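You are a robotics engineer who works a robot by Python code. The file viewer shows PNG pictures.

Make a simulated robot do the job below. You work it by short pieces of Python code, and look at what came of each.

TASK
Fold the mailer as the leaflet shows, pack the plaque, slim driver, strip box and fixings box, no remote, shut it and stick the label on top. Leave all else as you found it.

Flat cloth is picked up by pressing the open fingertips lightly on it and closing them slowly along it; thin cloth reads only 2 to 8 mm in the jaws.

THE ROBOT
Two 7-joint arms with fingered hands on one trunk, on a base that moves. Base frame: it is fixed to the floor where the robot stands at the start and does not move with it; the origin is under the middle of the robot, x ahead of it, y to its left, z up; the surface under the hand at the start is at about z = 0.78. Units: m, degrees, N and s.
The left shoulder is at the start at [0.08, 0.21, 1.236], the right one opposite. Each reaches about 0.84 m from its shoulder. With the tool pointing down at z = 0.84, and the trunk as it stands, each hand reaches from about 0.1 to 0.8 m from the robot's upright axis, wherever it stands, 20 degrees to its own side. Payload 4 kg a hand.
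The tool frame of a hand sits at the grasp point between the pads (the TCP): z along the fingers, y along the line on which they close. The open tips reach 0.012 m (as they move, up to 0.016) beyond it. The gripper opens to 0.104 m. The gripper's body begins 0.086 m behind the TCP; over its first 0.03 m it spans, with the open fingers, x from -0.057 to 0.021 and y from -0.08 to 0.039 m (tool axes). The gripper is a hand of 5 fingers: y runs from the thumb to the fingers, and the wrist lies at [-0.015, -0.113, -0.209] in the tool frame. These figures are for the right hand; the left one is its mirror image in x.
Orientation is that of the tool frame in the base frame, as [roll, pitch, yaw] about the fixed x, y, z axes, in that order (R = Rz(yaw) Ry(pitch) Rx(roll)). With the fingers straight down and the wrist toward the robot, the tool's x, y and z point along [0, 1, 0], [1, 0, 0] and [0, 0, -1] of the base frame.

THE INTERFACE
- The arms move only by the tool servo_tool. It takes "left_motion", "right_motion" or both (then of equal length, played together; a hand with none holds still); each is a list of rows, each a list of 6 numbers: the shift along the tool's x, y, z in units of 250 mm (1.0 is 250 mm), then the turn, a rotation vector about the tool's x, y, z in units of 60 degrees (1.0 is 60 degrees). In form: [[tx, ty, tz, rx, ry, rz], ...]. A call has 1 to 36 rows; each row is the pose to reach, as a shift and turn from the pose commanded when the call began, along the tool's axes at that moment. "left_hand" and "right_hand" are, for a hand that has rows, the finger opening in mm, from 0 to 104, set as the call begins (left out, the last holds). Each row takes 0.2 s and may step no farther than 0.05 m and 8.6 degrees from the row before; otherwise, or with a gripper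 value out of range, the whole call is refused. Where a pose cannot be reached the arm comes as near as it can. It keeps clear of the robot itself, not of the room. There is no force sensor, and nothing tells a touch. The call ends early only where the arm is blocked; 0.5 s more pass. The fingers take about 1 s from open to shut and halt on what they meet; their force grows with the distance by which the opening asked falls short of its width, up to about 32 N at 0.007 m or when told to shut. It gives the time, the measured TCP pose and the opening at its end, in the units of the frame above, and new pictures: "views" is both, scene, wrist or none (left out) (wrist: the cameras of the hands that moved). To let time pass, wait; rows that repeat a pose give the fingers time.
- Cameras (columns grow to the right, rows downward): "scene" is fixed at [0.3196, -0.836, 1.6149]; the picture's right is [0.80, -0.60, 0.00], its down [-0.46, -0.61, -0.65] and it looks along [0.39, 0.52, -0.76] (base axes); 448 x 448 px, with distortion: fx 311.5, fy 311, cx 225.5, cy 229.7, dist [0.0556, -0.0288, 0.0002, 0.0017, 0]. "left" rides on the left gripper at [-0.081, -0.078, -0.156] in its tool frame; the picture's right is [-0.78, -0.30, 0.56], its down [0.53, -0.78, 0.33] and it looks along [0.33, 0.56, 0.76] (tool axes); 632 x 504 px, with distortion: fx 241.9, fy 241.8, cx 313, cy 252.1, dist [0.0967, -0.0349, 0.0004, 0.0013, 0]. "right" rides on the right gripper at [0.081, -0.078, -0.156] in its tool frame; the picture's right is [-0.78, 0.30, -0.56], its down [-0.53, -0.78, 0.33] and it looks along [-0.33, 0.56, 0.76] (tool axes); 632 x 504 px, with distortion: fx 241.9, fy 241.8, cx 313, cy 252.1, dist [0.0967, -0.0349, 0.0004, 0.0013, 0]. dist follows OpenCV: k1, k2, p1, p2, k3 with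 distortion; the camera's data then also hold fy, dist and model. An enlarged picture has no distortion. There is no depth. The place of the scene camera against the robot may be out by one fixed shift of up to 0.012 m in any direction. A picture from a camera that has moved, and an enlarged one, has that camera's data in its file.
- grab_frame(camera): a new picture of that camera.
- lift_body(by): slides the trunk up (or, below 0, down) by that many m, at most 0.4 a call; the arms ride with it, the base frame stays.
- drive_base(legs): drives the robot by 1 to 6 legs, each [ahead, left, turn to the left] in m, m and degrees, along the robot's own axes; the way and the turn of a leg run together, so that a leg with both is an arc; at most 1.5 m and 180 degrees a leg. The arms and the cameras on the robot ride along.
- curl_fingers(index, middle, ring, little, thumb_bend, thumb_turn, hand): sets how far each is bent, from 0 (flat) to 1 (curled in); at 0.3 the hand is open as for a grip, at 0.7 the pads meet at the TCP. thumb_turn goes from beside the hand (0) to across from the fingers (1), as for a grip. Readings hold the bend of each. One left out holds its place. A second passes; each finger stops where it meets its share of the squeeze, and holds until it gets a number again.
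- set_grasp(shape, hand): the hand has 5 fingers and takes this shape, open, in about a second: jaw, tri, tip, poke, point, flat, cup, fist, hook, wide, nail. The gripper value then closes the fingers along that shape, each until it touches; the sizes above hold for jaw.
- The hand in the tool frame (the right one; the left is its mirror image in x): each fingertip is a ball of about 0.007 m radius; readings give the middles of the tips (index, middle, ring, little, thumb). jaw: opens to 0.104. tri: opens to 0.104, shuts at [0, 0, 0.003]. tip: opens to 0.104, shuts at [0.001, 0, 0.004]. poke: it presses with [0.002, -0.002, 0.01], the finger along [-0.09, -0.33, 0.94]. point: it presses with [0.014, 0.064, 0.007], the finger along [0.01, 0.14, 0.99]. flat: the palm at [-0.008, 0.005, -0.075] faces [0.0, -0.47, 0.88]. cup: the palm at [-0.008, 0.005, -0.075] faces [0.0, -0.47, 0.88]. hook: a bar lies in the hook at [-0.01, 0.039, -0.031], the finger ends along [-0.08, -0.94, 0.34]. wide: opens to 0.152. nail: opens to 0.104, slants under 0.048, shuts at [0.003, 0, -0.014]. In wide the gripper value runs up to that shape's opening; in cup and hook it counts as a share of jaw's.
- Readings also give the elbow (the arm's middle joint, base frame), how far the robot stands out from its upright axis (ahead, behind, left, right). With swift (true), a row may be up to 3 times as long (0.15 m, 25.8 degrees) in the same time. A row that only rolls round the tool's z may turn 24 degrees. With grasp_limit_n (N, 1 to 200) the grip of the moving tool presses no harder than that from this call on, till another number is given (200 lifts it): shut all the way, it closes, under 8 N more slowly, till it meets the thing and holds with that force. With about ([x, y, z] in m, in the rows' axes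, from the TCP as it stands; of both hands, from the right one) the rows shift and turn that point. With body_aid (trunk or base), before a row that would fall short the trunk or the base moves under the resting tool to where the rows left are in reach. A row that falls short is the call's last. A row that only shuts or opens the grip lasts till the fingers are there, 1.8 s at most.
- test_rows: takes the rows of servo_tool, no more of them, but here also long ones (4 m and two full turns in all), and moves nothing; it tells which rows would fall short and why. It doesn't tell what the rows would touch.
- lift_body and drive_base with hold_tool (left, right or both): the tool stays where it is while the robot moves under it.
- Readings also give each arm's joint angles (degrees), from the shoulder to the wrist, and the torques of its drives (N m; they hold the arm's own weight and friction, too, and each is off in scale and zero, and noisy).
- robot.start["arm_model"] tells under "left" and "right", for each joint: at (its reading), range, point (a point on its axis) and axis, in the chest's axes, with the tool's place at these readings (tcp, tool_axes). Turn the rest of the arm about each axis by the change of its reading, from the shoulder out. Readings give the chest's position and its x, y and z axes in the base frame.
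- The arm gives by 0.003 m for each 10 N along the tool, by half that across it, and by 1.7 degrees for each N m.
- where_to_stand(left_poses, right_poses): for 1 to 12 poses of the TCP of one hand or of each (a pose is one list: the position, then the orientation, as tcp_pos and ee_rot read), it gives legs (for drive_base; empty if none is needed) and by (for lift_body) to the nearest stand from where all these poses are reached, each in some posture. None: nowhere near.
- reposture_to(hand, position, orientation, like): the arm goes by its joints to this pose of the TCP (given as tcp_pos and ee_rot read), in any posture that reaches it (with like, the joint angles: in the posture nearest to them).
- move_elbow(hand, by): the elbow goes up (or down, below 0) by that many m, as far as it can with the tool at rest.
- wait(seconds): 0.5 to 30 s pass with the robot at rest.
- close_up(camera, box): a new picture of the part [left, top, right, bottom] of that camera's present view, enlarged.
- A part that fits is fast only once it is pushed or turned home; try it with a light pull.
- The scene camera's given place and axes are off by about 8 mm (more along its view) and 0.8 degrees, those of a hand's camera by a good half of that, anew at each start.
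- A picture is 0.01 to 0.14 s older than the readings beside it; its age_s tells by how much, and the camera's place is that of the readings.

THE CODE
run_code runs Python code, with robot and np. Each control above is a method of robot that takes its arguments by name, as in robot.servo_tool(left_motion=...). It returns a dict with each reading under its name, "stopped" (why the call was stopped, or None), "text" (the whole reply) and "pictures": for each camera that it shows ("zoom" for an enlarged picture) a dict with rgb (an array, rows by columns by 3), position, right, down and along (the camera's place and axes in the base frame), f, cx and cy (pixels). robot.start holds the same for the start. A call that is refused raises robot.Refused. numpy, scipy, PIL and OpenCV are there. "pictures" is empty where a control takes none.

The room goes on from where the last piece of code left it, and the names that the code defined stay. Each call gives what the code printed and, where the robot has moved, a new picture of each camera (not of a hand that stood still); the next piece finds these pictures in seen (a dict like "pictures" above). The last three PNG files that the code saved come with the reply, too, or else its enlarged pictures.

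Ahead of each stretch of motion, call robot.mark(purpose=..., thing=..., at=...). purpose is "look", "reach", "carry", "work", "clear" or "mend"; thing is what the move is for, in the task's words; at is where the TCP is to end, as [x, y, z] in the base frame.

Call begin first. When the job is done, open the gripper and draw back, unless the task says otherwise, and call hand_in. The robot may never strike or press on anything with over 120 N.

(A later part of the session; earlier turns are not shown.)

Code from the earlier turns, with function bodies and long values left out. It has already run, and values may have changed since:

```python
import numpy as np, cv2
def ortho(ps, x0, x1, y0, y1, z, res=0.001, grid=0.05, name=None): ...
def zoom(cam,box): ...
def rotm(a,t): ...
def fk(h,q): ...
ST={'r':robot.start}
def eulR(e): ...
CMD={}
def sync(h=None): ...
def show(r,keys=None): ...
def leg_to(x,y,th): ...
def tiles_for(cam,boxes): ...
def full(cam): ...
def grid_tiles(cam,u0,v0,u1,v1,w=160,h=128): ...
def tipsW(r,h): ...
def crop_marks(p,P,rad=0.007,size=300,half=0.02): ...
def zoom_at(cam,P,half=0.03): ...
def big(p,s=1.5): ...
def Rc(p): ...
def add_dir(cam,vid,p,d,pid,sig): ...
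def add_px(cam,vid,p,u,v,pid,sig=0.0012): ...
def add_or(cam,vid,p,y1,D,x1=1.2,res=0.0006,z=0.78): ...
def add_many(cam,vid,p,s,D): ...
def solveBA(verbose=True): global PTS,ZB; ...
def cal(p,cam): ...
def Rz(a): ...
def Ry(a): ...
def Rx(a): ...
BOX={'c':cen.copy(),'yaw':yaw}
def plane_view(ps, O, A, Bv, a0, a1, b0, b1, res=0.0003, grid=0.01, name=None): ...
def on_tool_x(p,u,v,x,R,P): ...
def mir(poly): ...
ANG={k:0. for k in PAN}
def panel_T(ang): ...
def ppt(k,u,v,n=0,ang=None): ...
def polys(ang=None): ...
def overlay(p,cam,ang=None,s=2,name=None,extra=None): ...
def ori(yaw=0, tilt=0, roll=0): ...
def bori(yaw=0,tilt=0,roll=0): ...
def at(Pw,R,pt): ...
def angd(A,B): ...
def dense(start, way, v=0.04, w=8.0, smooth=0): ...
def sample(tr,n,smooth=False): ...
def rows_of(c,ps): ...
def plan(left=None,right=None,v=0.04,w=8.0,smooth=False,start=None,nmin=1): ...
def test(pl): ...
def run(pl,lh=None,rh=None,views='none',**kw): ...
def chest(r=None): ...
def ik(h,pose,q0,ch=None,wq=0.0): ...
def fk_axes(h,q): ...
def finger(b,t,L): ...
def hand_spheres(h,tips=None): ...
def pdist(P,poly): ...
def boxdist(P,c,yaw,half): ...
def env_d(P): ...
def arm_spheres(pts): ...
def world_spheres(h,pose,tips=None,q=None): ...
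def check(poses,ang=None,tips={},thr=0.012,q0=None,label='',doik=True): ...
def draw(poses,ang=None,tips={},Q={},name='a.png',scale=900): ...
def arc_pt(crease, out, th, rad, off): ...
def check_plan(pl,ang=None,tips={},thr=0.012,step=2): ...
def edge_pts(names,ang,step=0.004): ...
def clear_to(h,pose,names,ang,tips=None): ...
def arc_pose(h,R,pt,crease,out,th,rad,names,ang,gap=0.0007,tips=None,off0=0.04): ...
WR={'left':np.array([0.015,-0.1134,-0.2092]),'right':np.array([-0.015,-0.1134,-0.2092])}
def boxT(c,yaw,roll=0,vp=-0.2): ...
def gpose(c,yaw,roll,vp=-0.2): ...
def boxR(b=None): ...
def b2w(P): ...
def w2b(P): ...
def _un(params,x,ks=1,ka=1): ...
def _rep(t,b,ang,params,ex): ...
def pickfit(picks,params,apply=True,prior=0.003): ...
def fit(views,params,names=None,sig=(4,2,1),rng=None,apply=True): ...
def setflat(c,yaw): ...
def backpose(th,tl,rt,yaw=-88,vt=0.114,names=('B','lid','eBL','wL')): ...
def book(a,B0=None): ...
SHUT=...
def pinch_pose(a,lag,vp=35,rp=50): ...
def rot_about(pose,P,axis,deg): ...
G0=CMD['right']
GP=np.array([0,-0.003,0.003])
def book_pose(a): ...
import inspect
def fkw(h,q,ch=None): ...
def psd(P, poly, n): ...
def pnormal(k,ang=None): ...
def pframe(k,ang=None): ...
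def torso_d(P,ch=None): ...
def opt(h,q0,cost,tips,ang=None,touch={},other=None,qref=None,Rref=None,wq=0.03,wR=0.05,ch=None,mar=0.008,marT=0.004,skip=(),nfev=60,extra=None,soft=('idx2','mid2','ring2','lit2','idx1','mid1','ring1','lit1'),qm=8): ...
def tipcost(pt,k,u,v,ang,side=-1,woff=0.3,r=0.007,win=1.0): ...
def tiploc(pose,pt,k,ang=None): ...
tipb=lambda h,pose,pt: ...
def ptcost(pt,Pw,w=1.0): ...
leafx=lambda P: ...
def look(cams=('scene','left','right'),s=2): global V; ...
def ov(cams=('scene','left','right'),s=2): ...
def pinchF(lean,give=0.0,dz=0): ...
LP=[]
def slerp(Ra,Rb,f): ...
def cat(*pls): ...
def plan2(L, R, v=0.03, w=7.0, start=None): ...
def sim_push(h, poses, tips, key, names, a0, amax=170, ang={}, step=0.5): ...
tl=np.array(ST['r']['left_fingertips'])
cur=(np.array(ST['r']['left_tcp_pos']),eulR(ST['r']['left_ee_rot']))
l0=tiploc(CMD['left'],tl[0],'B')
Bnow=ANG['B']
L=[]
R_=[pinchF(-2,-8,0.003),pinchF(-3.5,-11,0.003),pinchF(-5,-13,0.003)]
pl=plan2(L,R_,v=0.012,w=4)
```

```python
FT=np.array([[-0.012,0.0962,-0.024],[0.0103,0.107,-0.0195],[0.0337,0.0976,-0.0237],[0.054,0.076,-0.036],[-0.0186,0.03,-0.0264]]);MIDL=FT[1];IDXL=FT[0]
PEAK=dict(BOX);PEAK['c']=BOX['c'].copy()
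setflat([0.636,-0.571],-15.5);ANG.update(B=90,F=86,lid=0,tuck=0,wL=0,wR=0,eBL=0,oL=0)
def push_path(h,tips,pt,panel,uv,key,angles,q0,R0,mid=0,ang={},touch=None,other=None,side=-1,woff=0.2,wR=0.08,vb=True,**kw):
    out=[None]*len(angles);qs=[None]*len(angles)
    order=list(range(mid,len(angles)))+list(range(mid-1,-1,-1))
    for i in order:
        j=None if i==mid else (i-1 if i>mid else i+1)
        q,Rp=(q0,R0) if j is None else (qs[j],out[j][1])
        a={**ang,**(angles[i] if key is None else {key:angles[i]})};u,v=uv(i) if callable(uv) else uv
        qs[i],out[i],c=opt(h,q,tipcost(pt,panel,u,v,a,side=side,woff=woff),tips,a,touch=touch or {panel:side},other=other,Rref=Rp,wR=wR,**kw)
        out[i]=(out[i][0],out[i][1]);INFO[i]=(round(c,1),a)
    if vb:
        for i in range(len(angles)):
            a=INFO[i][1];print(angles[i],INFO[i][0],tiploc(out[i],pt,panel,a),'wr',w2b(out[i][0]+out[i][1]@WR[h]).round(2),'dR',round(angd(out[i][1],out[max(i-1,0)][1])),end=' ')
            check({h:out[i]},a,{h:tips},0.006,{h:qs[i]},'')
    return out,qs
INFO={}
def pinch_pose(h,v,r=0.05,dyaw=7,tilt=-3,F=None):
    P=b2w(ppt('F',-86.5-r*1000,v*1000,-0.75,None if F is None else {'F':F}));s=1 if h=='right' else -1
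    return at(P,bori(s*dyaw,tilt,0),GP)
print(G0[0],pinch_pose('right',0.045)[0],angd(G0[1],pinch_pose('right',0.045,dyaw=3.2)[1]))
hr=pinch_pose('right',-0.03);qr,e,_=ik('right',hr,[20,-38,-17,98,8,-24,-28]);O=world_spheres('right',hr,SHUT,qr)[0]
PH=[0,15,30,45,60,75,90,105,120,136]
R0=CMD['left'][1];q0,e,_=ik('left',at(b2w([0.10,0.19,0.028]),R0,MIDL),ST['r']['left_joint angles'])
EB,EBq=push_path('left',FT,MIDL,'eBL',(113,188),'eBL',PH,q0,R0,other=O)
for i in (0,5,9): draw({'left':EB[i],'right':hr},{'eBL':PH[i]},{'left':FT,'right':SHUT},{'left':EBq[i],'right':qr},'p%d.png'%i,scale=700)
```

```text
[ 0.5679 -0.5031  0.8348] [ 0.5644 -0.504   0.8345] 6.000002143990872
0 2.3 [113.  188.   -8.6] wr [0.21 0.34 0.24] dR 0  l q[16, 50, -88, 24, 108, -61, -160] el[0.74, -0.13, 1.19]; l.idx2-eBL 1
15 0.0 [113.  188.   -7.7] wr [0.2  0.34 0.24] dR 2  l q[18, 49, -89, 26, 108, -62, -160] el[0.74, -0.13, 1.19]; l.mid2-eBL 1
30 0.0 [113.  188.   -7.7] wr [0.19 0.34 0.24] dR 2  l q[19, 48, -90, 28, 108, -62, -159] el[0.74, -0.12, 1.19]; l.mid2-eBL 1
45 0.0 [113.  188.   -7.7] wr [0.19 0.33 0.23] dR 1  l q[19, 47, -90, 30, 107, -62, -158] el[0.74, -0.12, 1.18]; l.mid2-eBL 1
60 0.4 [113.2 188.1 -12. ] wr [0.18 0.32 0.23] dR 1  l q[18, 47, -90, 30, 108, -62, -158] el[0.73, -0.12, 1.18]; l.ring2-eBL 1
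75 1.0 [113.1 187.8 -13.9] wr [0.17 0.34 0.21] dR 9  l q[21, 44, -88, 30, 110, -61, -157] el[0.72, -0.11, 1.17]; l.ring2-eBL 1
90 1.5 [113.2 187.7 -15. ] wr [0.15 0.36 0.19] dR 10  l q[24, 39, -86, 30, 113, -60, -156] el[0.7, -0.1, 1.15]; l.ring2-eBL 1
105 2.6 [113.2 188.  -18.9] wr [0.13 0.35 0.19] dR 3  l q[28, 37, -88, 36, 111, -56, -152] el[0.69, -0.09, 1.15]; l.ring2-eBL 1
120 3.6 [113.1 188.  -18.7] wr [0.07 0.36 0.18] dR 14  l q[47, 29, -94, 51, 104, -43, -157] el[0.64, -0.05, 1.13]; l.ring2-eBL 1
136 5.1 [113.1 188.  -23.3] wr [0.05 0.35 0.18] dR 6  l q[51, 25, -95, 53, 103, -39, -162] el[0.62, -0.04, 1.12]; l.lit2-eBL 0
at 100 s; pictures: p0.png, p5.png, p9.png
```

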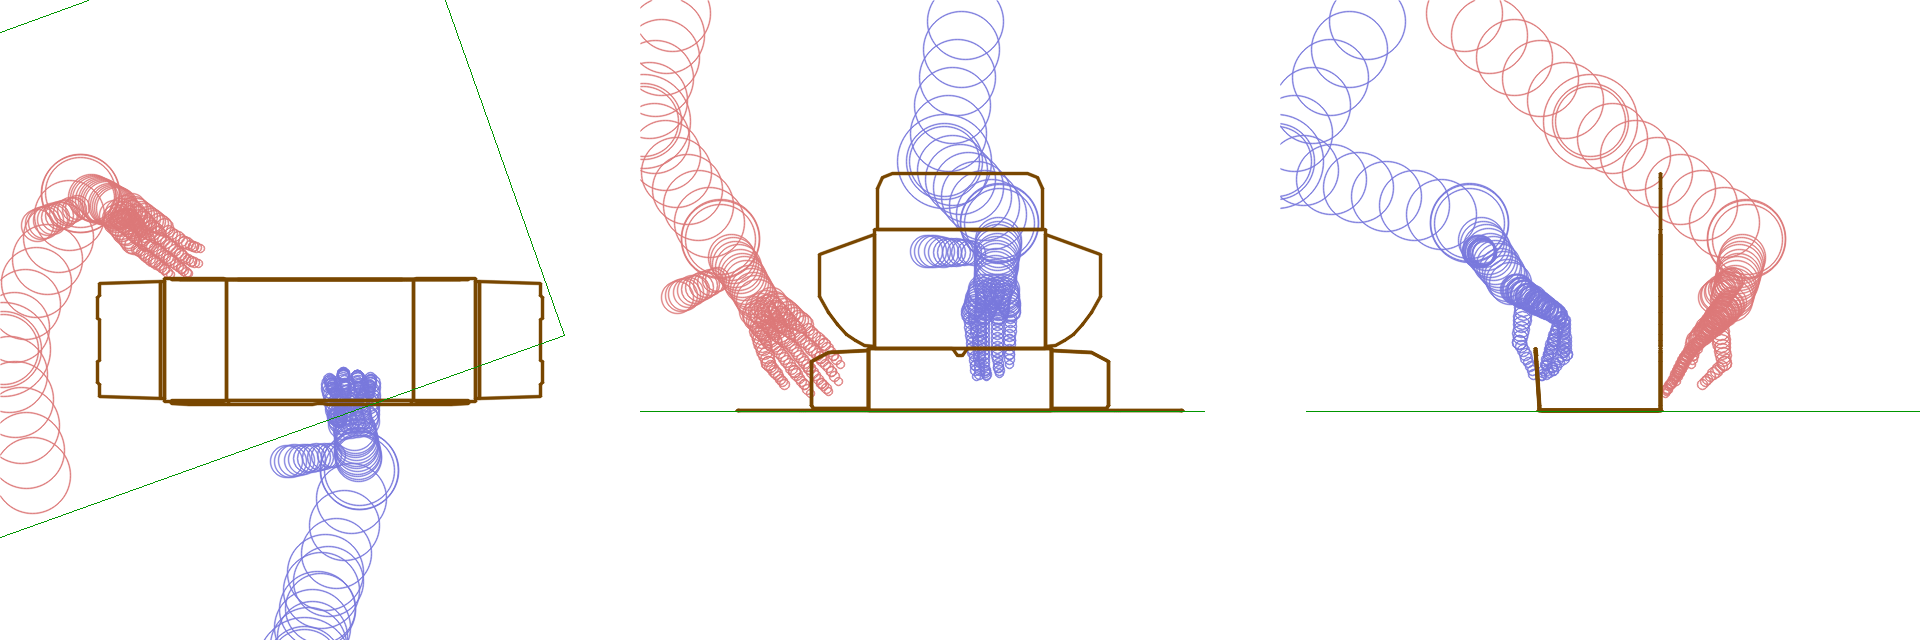

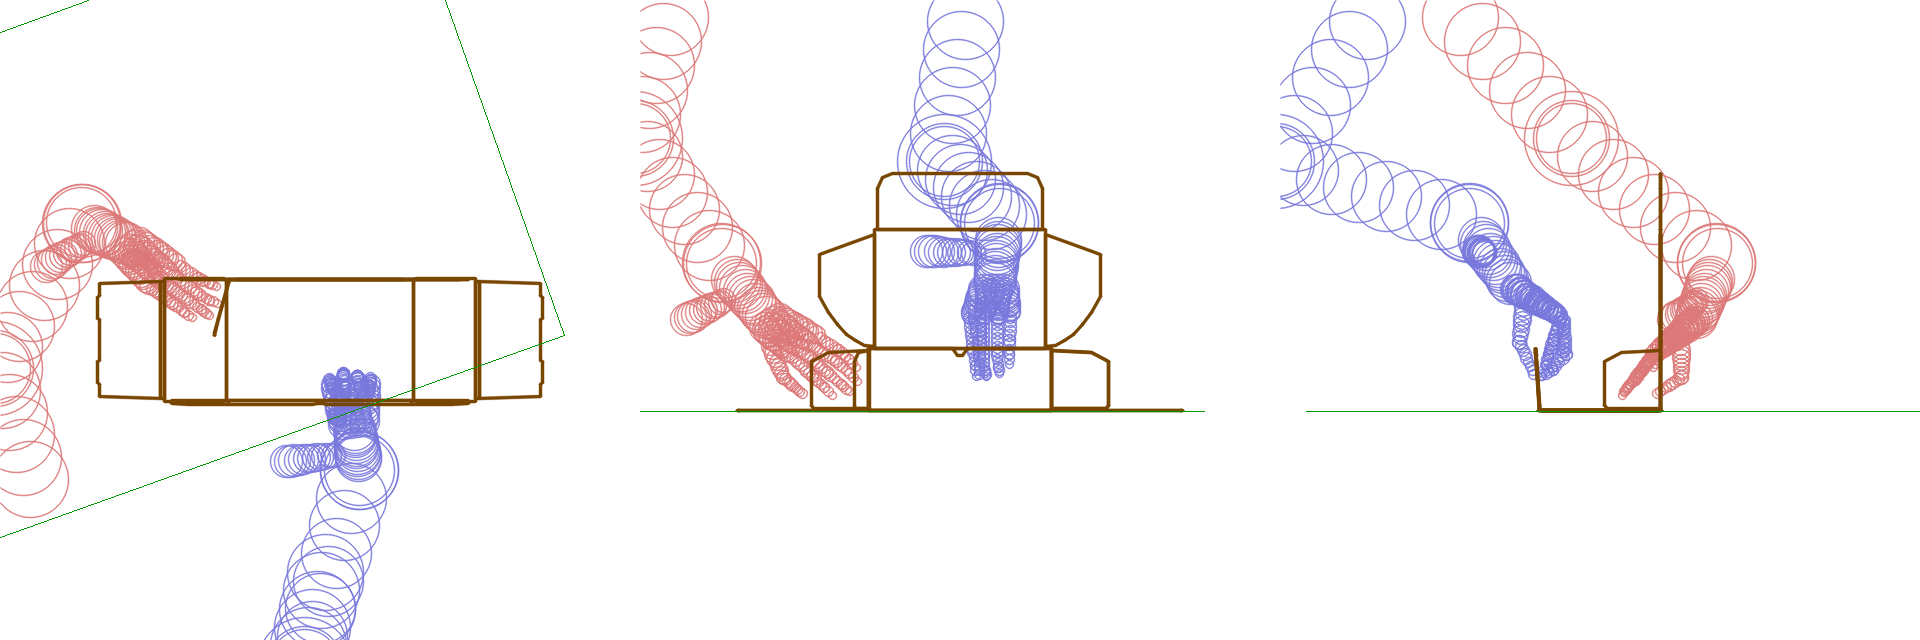

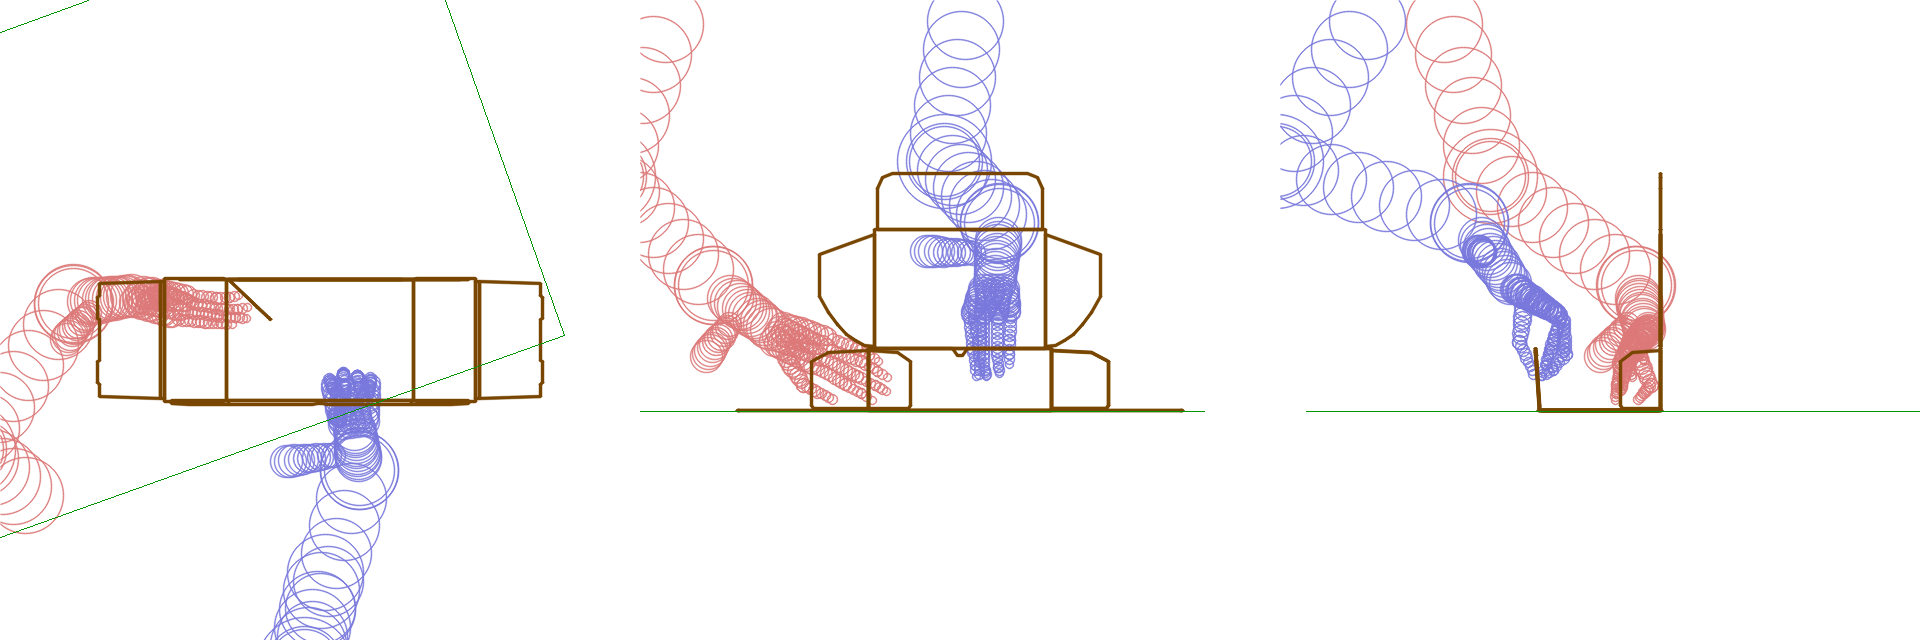

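```python
src=inspect.getsource(opt).replace("qm=8):","qm=8,tn=None):").replace("m_touch=np.r_[np.where(issoft,0.0007,mar*0.6),np.full(na,0.02)]","m_touch=np.r_[np.where(issoft,0.0007,mar*0.6) if tn is None else np.where(np.isin(N,tn),0.0007,np.where(issoft,marT,mar)),np.full(na,0.02)]")
exec(src);OPT_SRC=src
Re=bori(-62,5,0);qe,e,_=ik('left',at(b2w([0.04,0.095,0.028]),Re,MIDL),[45,30,-95,50,100,-40,-100]);print(qe.round(),e)
EB,EBq=push_path('left',FT,MIDL,'eBL',(115,188),'eBL',PH,qe,Re,mid=9,other=O,tn=['mid2'],woff=0.6,wR=0.06,marT=0.003)
print(angd(EB[0][1],CMD['left'][1]))
for i in (0,5,9): draw({'left':EB[i],'right':hr},{'eBL':PH[i]},{'left':FT,'right':SHUT},{'left':EBq[i],'right':qr},'p%d.png'%i,scale=700)
```

```text
[  90.   20. -138.   75.   37.  -21.  -29.] 2.347057252181141e-05
0 5.6 [115.  188.  -11.1] wr [0.12 0.26 0.31] dR 0  l q[16, 73, -135, 65, 88, -27, -98] el[0.8, -0.14, 1.31]; l.idx2-eBL 3
15 0.8 [115.  188.1  -8.9] wr [0.06 0.37 0.25] dR 26  l q[39, 63, -139, 73, 43, -1, -63] el[0.77, -0.04, 1.27]; l.mid2-eBL 2
30 0.6 [115.  187.8  -8.2] wr [0.04 0.36 0.26] dR 14  l q[45, 58, -134, 77, 44, -14, -60] el[0.75, -0.01, 1.24]; l.mid2-eBL 1
45 0.7 [115.  188.   -8.2] wr [0.02 0.36 0.25] dR 17  l q[52, 53, -132, 79, 45, -17, -54] el[0.72, 0.01, 1.22]; l.mid2-eBL 1
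60 0.8 [115.  188.   -8.2] wr [-0.01  0.36  0.24] dR 17  l q[61, 46, -132, 80, 46, -19, -48] el[0.68, 0.03, 1.19]; l.mid2-eBL 1
75 0.8 [115.  188.   -8.3] wr [-0.03  0.36  0.22] dR 18  l q[72, 38, -134, 80, 44, -20, -41] el[0.63, 0.03, 1.16]; l.mid2-eBL 1
90 0.1 [115.1 188.   -8. ] wr [-0.06  0.35  0.21] dR 18  l q[86, 30, -139, 79, 42, -20, -33] el[0.58, 0.03, 1.13]; l.mid2-eBL 1
105 0.0 [115.  188.   -7.7] wr [-0.07  0.33  0.21] dR 7  l q[88, 27, -139, 79, 41, -22, -28] el[0.57, 0.02, 1.13]; l.mid2-eBL 1
120 0.0 [115.  188.   -7.7] wr [-0.07  0.32  0.2 ] dR 2  l q[89, 23, -139, 77, 39, -21, -28] el[0.56, 0.0, 1.12]; l.mid2-eBL 1
136 0.0 [115.  188.   -7.7] wr [-0.07  0.3   0.2 ] dR 2  l q[90, 20, -138, 75, 37, -20, -29] el[0.55, -0.01, 1.11]; l.mid2-eBL 1
47.426975560720834
at 100 s; pictures: p0.png, p5.png, p9.png
```

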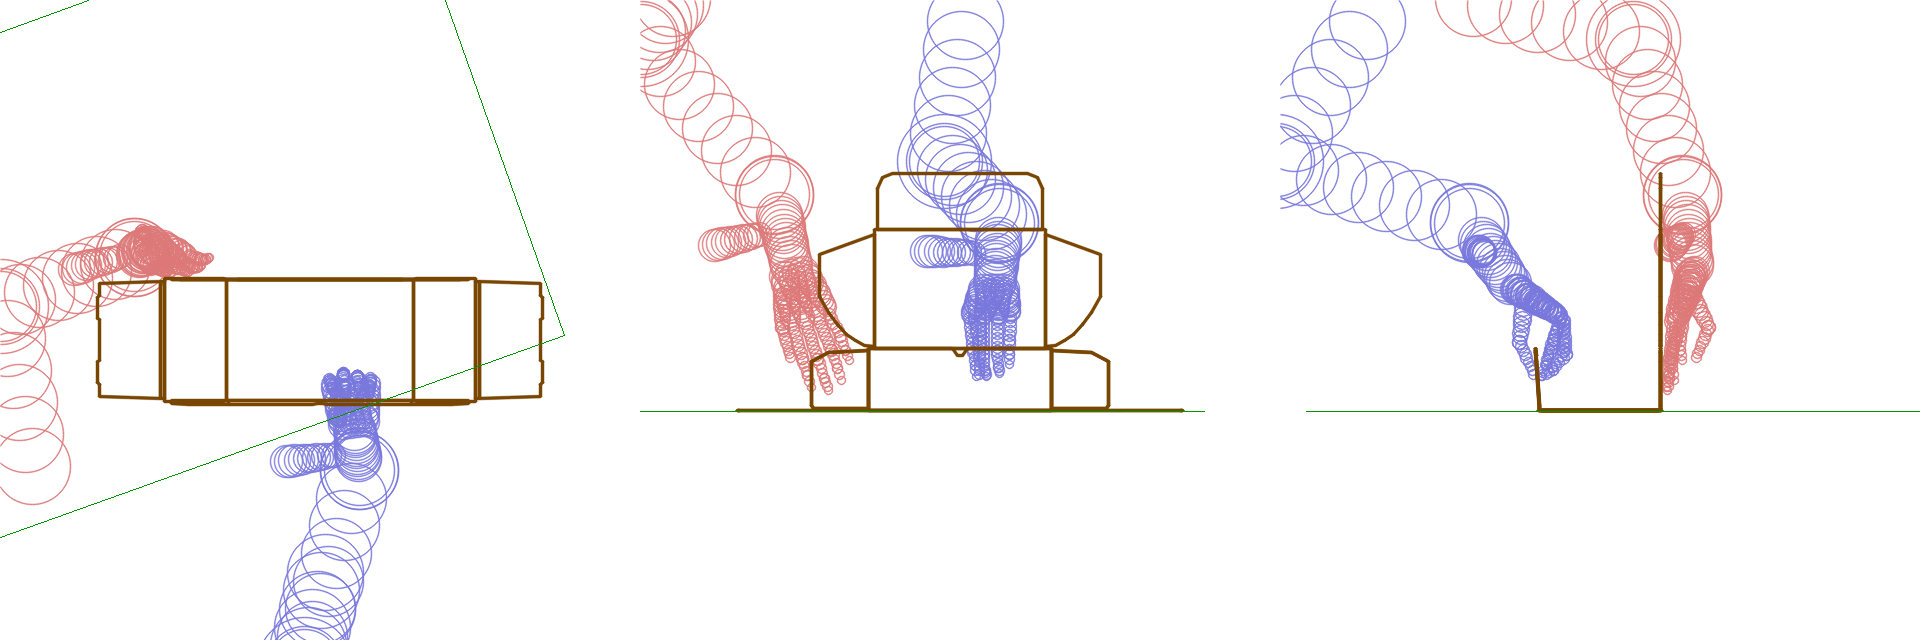

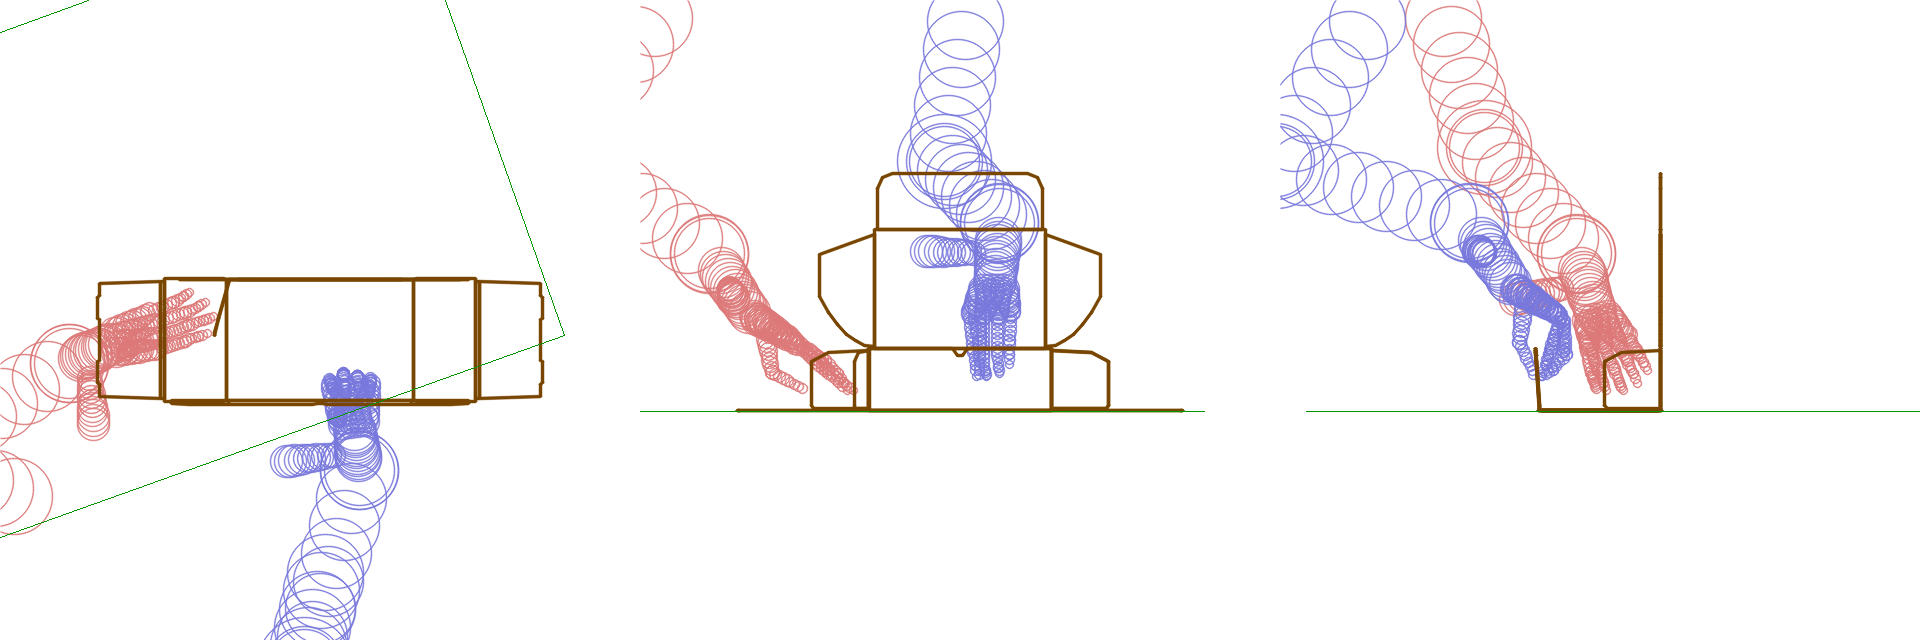

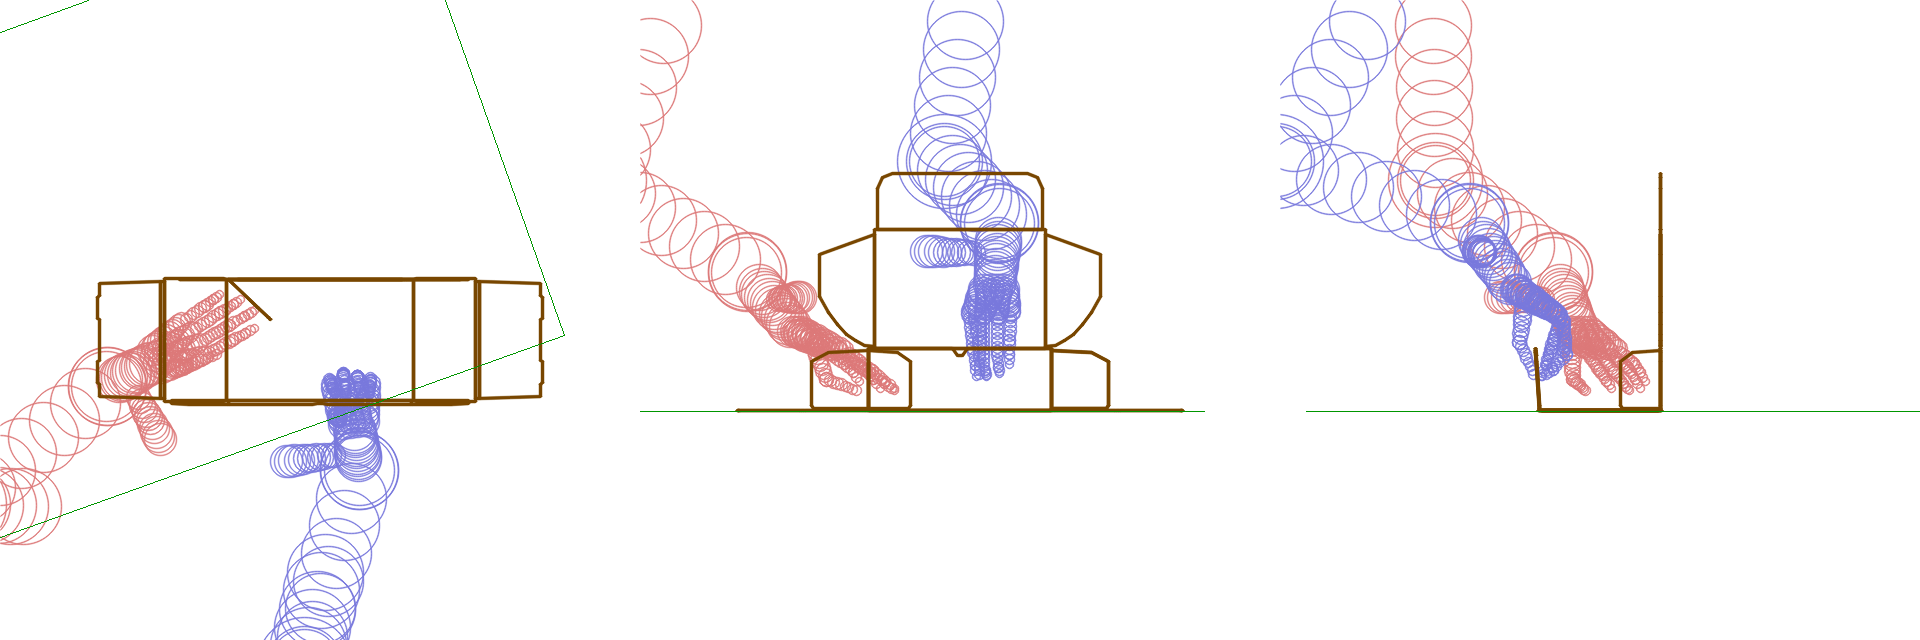

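```python
def push_pose(h,tips,R,panel,u,v,ang,side=-1,use=(0,1,2),soft=0.003,press=0.0):
    Rk,tk=pframe(panel,ang);T=(np.array(tips)[list(use)]@R.T)@Rk;d=-side*T[:,2];w=np.exp((d-d.max())/soft);w/=w.sum();c=w@T
    loc=np.array([u/1e3-c[0],v/1e3-c[1],side*(0.007+(0.0015 if side<0 else 0)-press)+side*d.max()])
    return (tk+Rk@loc,R)
def rep(h,poses,angs,tips,q0=None,other={},thr=0.006,otips=None):
    Q={h:np.array(ST['r'][h+'_joint angles']) if q0 is None else q0};T={h:tips}
    if otips: T.update(otips)
    for p,a in zip(poses,angs):
        Q=check({h:p,**other},a,T,thr,Q,str(list(a.values())) if a else '')
    return Q
Re=bori(-70,3,0);Rs=[slerp(CMD['left'][1],Re,f) for f in np.interp(PH,[0,30,136],[0,0.1,1])]
EB=[push_pose('left',FT,R,'eBL',116,189,{'eBL':a}) for R,a in zip(Rs,PH)]
rep('left',EB,[{'eBL':a} for a in PH],FT)
for p,a in zip(EB,PH): print(a,[tiploc(p,FT[i],'eBL',{'eBL':a}).round().tolist() for i in range(4)])
```

```text
[0] l q[5, 48, -74, 2, 121, -71, -164] el[0.73, -0.17, 1.18] FAIL 0.028; l.wristj-leaf -22; l.idx2-eBL 2
[15] l q[8, 46, -74, 2, 120, -70, -161] el[0.72, -0.16, 1.17]; l.wristj-leaf -16; l.idx2-eBL 1
[30] l q[24, 41, -82, 22, 114, -64, -151] el[0.71, -0.1, 1.16]; l.wristj-leaf 1; l.mid2-eBL 1
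[45] l q[38, 37, -89, 37, 108, -58, -139] el[0.68, -0.06, 1.15]; l.mid2-eBL 1
[60] l q[50, 34, -96, 48, 103, -52, -128] el[0.66, -0.03, 1.14]; l.mid2-eBL 1
[75] l q[60, 31, -104, 56, 97, -46, -116] el[0.63, -0.01, 1.13]; l.mid2-eBL 1
[90] l q[67, 29, -113, 63, 91, -39, -103] el[0.61, -0.0, 1.13]; l.mid2-eBL 2
[105] l q[72, 28, -120, 68, 83, -31, -86] el[0.6, 0.0, 1.13]; l.mid2-eBL 1
[120] l q[73, 27, -126, 72, 69, -25, -64] el[0.6, 0.0, 1.13]; l.mid2-eBL 2
[136] l q[79, 21, -129, 74, 47, -26, -40] el[0.57, -0.01, 1.11]; l.ring2-eBL 2
0 [[116.0, 190.0, -8.0], [121.0, 167.0, -17.0], [133.0, 160.0, -39.0], [150.0, 167.0, -65.0]]
15 [[115.0, 194.0, -8.0], [120.0, 170.0, -12.0], [131.0, 159.0, -32.0], [148.0, 160.0, -60.0]]
30 [[113.0, 204.0, -10.0], [118.0, 179.0, -8.0], [129.0, 164.0, -26.0], [145.0, 159.0, -53.0]]
45 [[113.0, 209.0, -13.0], [117.0, 184.0, -8.0], [126.0, 166.0, -24.0], [142.0, 158.0, -51.0]]
60 [[114.0, 211.0, -16.0], [116.0, 187.0, -8.0], [125.0, 167.0, -22.0], [139.0, 154.0, -48.0]]
75 [[115.0, 212.0, -18.0], [116.0, 189.0, -8.0], [123.0, 167.0, -20.0], [136.0, 150.0, -44.0]]
90 [[116.0, 212.0, -21.0], [116.0, 190.0, -8.0], [122.0, 167.0, -17.0], [134.0, 146.0, -38.0]]
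105 [[116.0, 212.0, -24.0], [115.0, 193.0, -8.0], [121.0, 168.0, -14.0], [132.0, 145.0, -32.0]]
120 [[117.0, 216.0, -26.0], [114.0, 198.0, -8.0], [119.0, 173.0, -10.0], [130.0, 147.0, -26.0]]
136 [[118.0, 220.0, -30.0], [114.0, 205.0, -10.0], [117.0, 180.0, -8.0], [128.0, 152.0, -20.0]]
at 100 s; pictures: none, as the robot has not moved
```

```python
q,ps0,c=opt('left',[16,52,-88,26,108,-60,-150],tipcost(MIDL,'eBL',114,183,{'eBL':0},woff=0.2),FT,{'eBL':0},touch={'eBL':-1},Rref=CMD['left'][1],extra=leafx,qm=20)
print(c,q.round(),w2b(ps0[0]+ps0[1]@WR['left']).round(3))
Re=bori(-63,2,0);Rs=[slerp(ps0[1],Re,f) for f in np.interp(PH,[0,30,136],[0,0.12,1])]
EB=[push_pose('left',FT,R,'eBL',116,np.interp(a,[0,136],[192,186]),{'eBL':a}) for R,a in zip(Rs,PH)]
rep('left',EB,[{'eBL':a} for a in PH],FT,thr=0.02)
for p,a in zip(EB,PH): print(a,[tiploc(p,FT[i],'eBL',{'eBL':a}).round().tolist() for i in range(4)])
```

```text
0.7706909763714167 [  14.   52.  -90.   24.  106.  -61. -149.] [0.214 0.324 0.252]
[0] l q[13, 52, -89, 24, 105, -61, -148] el[0.75, -0.15, 1.2]; l.idx2-eBL 1
[15] l q[22, 49, -93, 35, 102, -58, -140] el[0.74, -0.11, 1.19]; l.mid2-eBL 1
[30] l q[30, 47, -97, 43, 99, -56, -133] el[0.73, -0.08, 1.19]; l.mid2-eBL 1
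[45] l q[40, 44, -101, 52, 96, -51, -122] el[0.71, -0.04, 1.17]; l.mid2-eBL 1
[60] l q[49, 41, -106, 59, 92, -45, -111] el[0.69, -0.02, 1.16]; l.mid2-eBL 1
[75] l q[56, 38, -112, 65, 87, -39, -98] el[0.66, -0.0, 1.16]; l.mid2-eBL 1
[90] l q[63, 35, -119, 70, 80, -33, -83] el[0.64, 0.01, 1.15]; l.mid2-eBL 2
[105] l q[68, 33, -125, 73, 68, -27, -64] el[0.62, 0.01, 1.14]; l.mid2-eBL 1
[120] l q[76, 27, -129, 76, 50, -25, -44] el[0.59, 0.0, 1.12]; l.mid2-eBL 2
[136] l q[88, 19, -136, 77, 31, -26, -24] el[0.55, -0.01, 1.11]; l.lit2-B 19; l.mid2-eBL 2
0 [[116.0, 199.0, -8.0], [116.0, 174.0, -12.0], [129.0, 160.0, -29.0], [151.0, 156.0, -51.0]]
15 [[116.0, 207.0, -10.0], [116.0, 182.0, -8.0], [129.0, 165.0, -23.0], [150.0, 158.0, -46.0]]
30 [[115.0, 212.0, -14.0], [116.0, 188.0, -8.0], [128.0, 169.0, -20.0], [149.0, 158.0, -42.0]]
45 [[115.0, 213.0, -16.0], [116.0, 189.0, -8.0], [127.0, 169.0, -20.0], [147.0, 156.0, -41.0]]
60 [[115.0, 212.0, -18.0], [116.0, 189.0, -8.0], [126.0, 168.0, -18.0], [144.0, 153.0, -40.0]]
75 [[116.0, 212.0, -20.0], [116.0, 189.0, -8.0], [125.0, 167.0, -17.0], [142.0, 150.0, -38.0]]
90 [[116.0, 211.0, -21.0], [115.0, 190.0, -8.0], [123.0, 166.0, -16.0], [139.0, 146.0, -35.0]]
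105 [[117.0, 211.0, -23.0], [115.0, 191.0, -8.0], [122.0, 166.0, -14.0], [136.0, 144.0, -32.0]]
120 [[118.0, 212.0, -25.0], [115.0, 192.0, -8.0], [120.0, 168.0, -12.0], [133.0, 143.0, -29.0]]
136 [[119.0, 213.0, -26.0], [114.0, 196.0, -8.0], [118.0, 170.0, -10.0], [130.0, 144.0, -24.0]]
at 100 s; pictures: none, as the robot has not moved
```

```python
Rb=boxR()
w1=at(b2w([0.075,0.105,0.078]),slerp(CMD['left'][1],EB[0][1],0.3),IDXL)
w2=at(b2w([0.112,0.14,0.062]),slerp(CMD['left'][1],EB[0][1],0.7),IDXL)
w3=(EB[0][0]+Rb@[0.012,0,0],EB[0][1])
print(w2b(CMD['left'][0]+CMD['left'][1]@IDXL))
pl=plan2([w1,w2,w3],[pinchF(-2,-5,0.002),pinchF(0,0,0.0005),pinchF(0,0,0.0)],v=0.022,w=6)
rep('left',pl['left'],[{}]*len(pl['left']),FT,thr=0.02);test(pl)
robot.mark(purpose='reach',thing='mailer left back ear',at=w3[0].round(3).tolist())
r=run(pl)
look()
fit([(V[c],c) for c in V],['x','y','yaw','B','lid','F','eBL'],rng={'B':10,'F':10,'x':8,'yaw':4})
ov()
```

```text
[0.0194 0.0946 0.0551]
 l q[16, 44, -86, 36, 111, -57, -137] el[0.72, -0.13, 1.17]; l.lit2-B 3; l.th1-eBL -7; l.ring0-lid -9; l.palm-wL -12
 l q[14, 47, -85, 33, 111, -58, -137] el[0.73, -0.14, 1.18]; l.ring2-B -2; l.th1-eBL 2; l.ring1-lid -8; l.idx0-wL -9
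 l q[12, 49, -84, 31, 111, -60, -138] el[0.74, -0.15, 1.19]; l.mid1-B -4; l.idx1-eBL 3; l.mid1-lid -8; l.idx0-wL -9
 l q[9, 51, -84, 26, 112, -62, -140] el[0.74, -0.16, 1.2]; l.idx2-B -7; l.idx1-eBL -0; l.idx1-lid -3; l.idx1-wL -1
 l q[6, 53, -83, 20, 112, -63, -144] el[0.75, -0.18, 1.2]; l.idx2-B 4; l.idx2-eBL 5; l.idx2-lid 15; l.idx1-wL 15
 l q[1, 55, -82, 12, 112, -65, -148] el[0.75, -0.2, 1.21]; l.idx2-eBL 19
 l q[4, 54, -83, 13, 111, -65, -150] el[0.75, -0.19, 1.21]; l.idx2-eBL 17
 l q[6, 53, -85, 15, 109, -64, -151] el[0.75, -0.18, 1.21]; l.idx2-eBL 15
 l q[8, 53, -86, 16, 108, -63, -152] el[0.75, -0.17, 1.2]; l.idx2-eBL 13
every row is in reach
left fingertips at the last pose, as now bent (base frame): [[0.79, -0.406, 0.814], [0.789, -0.432, 0.812], [0.801, -0.45, 0.824], [0.822, -0.46, 0.847], [0.852, -0.382, 0.826]]
right fingertips at the last pose, as now bent (base frame): [[0.571, -0.499, 0.831], [0.568, -0.514, 0.833], [0.563, -0.531, 0.834], [0.562, -0.545, 0.847], [0.557, -0.502, 0.833]]
t 102.6 stopped None
left tcp [0.8929, -0.3963, 0.8132] rot [-167.0, -17.5, -76.4] w 0.0511 elbow [0.7514, -0.1611, 1.2031] q [10.0, 52.7, -87.7, 19.3, 107.1, -62.9, -150.2]
right tcp [0.5681, -0.5034, 0.835] rot [177.0, 0.3, 77.7] w 0.0 elbow [0.2002, -0.3664, 1.1639] q [21.6, -39.0, -16.9, 98.9, 10.4, -23.9, -31.5]
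base [0.3586, -0.2797, -23.5] chest [0.3595, -0.283, 1.3839]
 err left [ 2.2 -0.  -0.4] 0.22 tau [-0.61, 13.25, 1.46, 1.61, 0.84, -0.28, 0.07]
 err right [ 0.2 -0.3  0.2] 0.3 tau [-0.53, -2.51, -1.45, 4.93, 0.36, 1.05, 0.01]
["left joints allow a turn about the tool's z of: [40.0, -360.0]", "right joints allow a turn about the tool's z of: [0.0, -180.0]"]
fit [ 0.6363 -0.5759  0.7825] {'yaw': -19.11, 'roll': 0.0, 'pitch': 0.0} {'B': 95.4, 'lid': 3.0, 'F': 85.9, 'eBL': 0.6} 1978.2
at 103 s; pictures: scene, right, left, s.png, l.png, r.png
```

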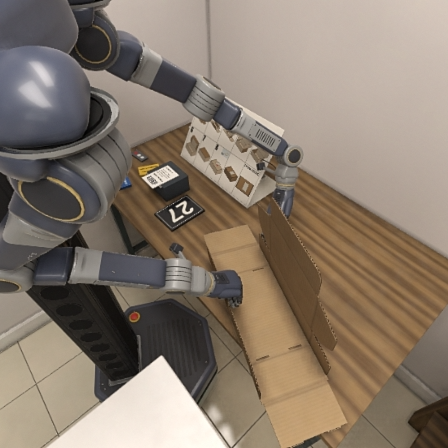

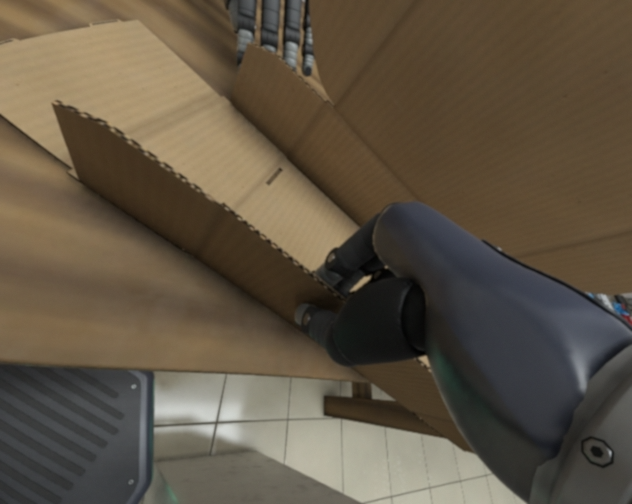

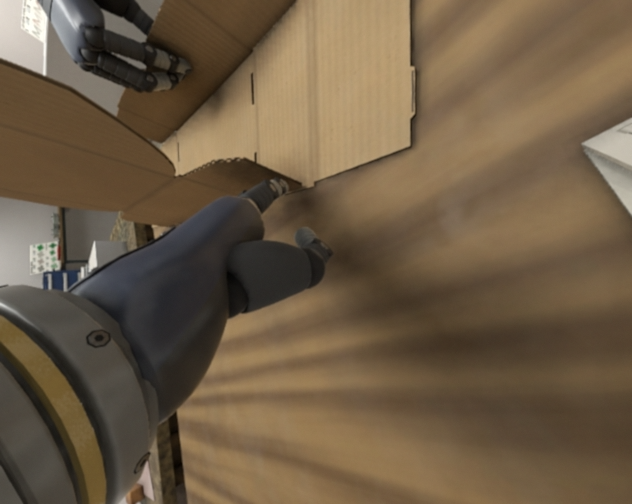

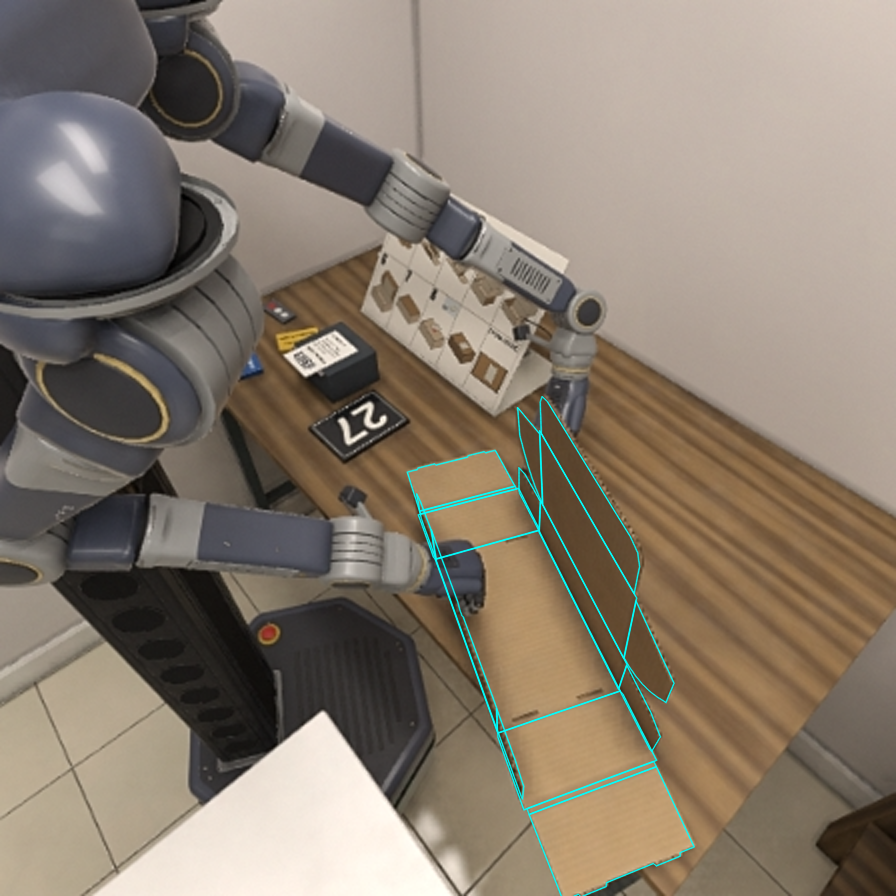

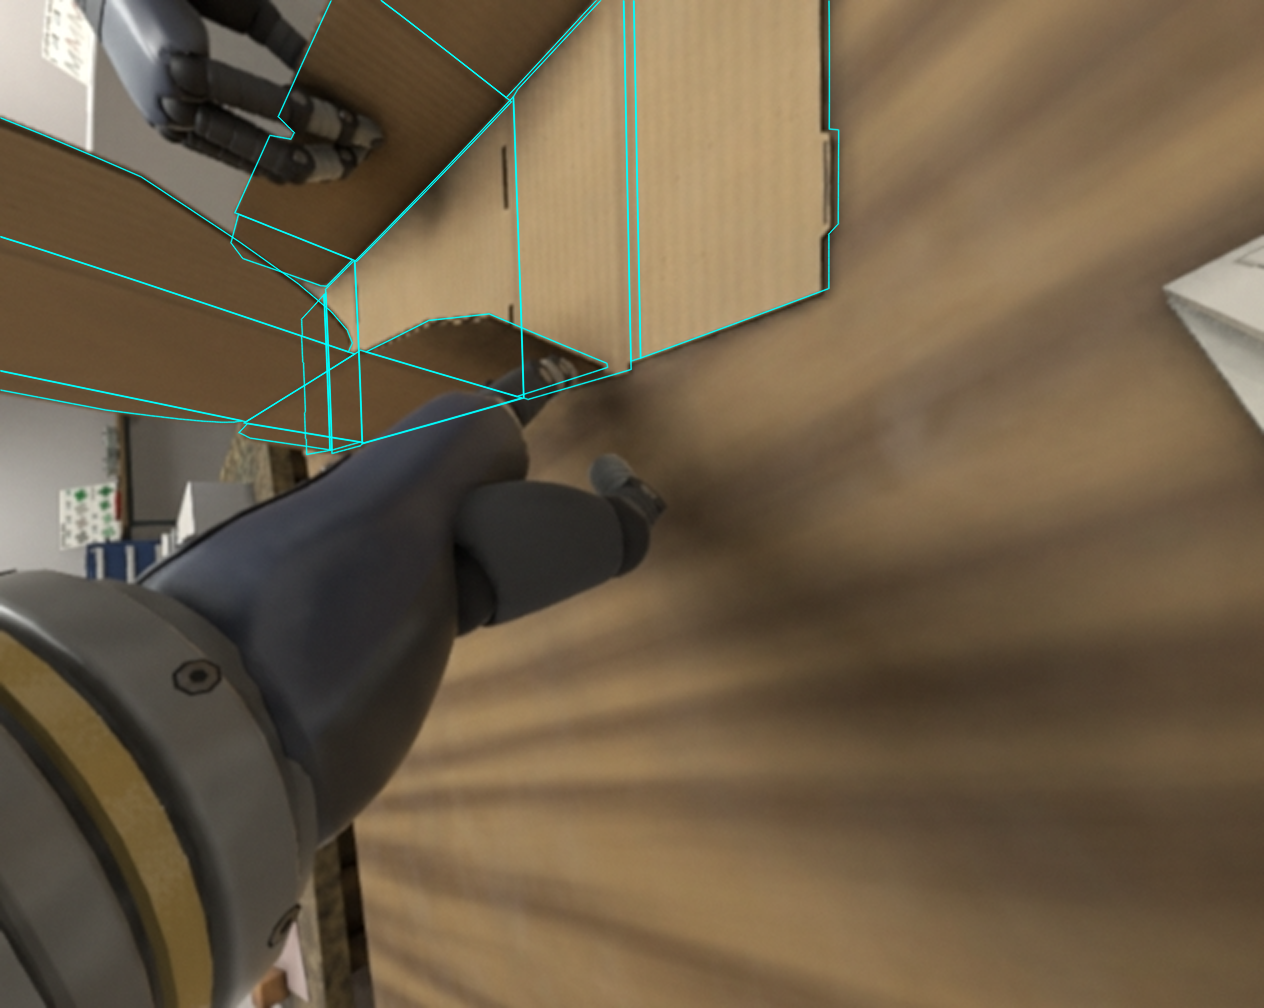

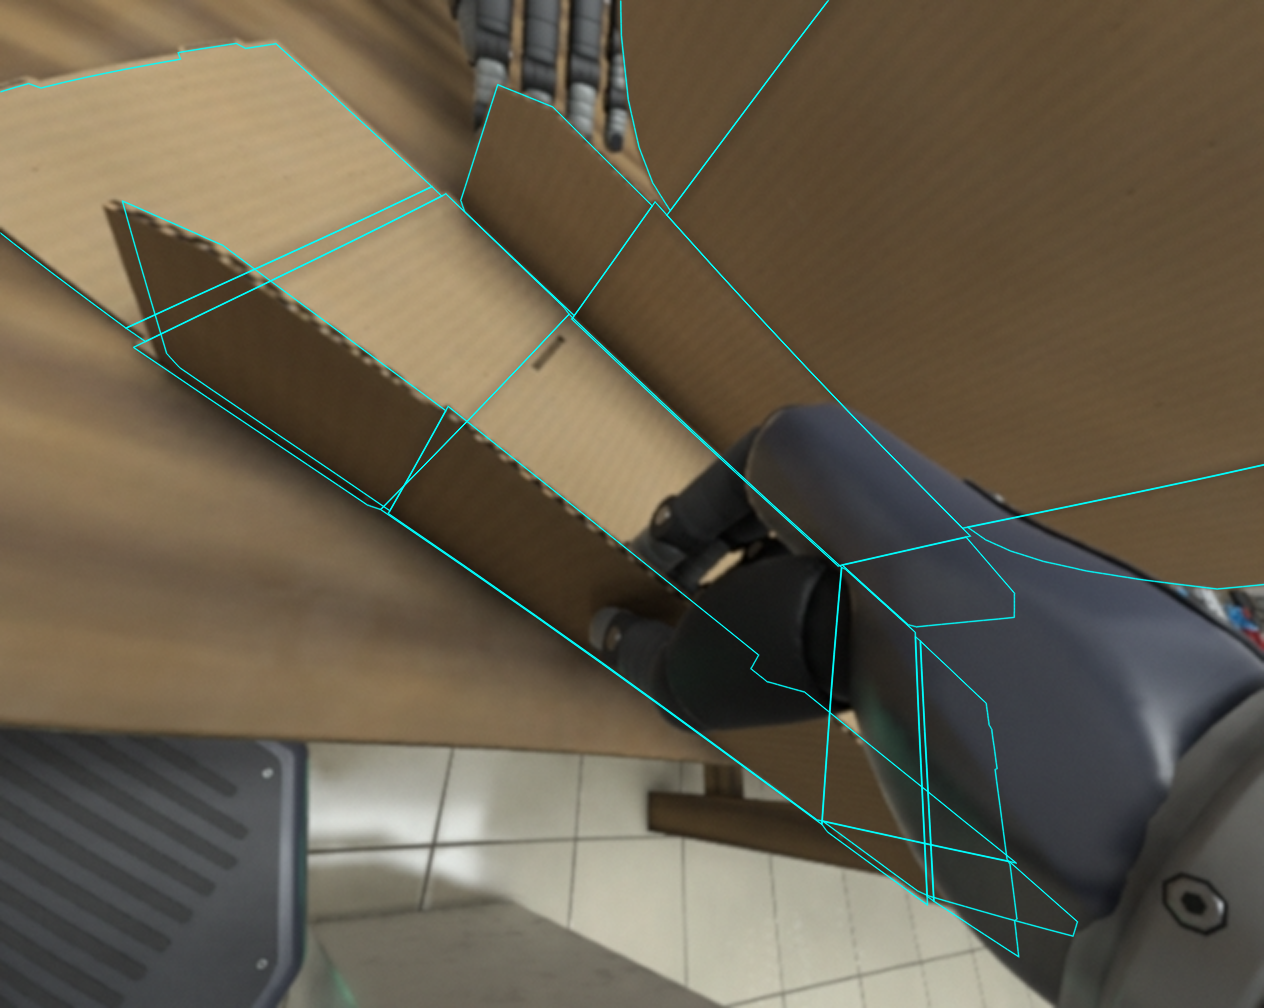

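```python
ANG['B']=94
PH=[4,15,30,45,60,75,90,105,120,136]
Re=bori(-61,2,0);Rs=[slerp(CMD['left'][1],Re,f) for f in np.interp(PH,[0,30,136],[0,0.14,1])]
EB=[push_pose('left',FT,R,'eBL',116+np.interp(a,[0,90],[0,4]),np.interp(a,[0,136],[192,186]),{'eBL':a}) for R,a in zip(Rs,PH)]
print(tiploc(CMD['left'],IDXL,'eBL'))
rep('left',EB,[{'eBL':a} for a in PH],FT,thr=0.012)
pl=plan(left=EB,v=0.016,w=7);print(len(pl['left']));t=test(pl)
```

```text
[115.5 209.5  -8.7]
[4] l q[11, 52, -88, 22, 107, -61, -147] el[0.75, -0.16, 1.2]; l.idx2-eBL 2
[15] l q[18, 50, -91, 31, 104, -59, -140] el[0.75, -0.12, 1.19]; l.idx2-eBL 1
[30] l q[27, 48, -95, 41, 101, -55, -132] el[0.74, -0.09, 1.18]; l.mid2-eBL 2
[45] l q[37, 45, -100, 50, 98, -50, -121] el[0.72, -0.05, 1.17]; l.mid2-eBL 1
[60] l q[46, 42, -105, 58, 94, -45, -110] el[0.7, -0.03, 1.16]; l.mid2-eBL 2
[75] l q[53, 39, -111, 64, 89, -39, -97] el[0.68, -0.01, 1.16]; l.mid2-eBL 2
[90] l q[59, 37, -117, 69, 82, -32, -82] el[0.66, -0.0, 1.15]; l.mid2-eBL 2
[105] l q[63, 34, -123, 73, 70, -26, -63] el[0.64, 0.0, 1.14]; l.mid2-eBL 1
[120] l q[70, 29, -126, 75, 52, -25, -42] el[0.61, -0.0, 1.13]; l.mid2-eBL 2
[136] l q[81, 20, -131, 76, 34, -27, -25] el[0.57, -0.02, 1.11]; l.mid2-eBL 1
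17
every row is in reach
left fingertips at the last pose, as now bent (base frame): [[0.675, -0.495, 0.815], [0.699, -0.501, 0.811], [0.72, -0.489, 0.815], [0.737, -0.463, 0.826], [0.658, -0.431, 0.814]]
at 103 s; pictures: scene
```

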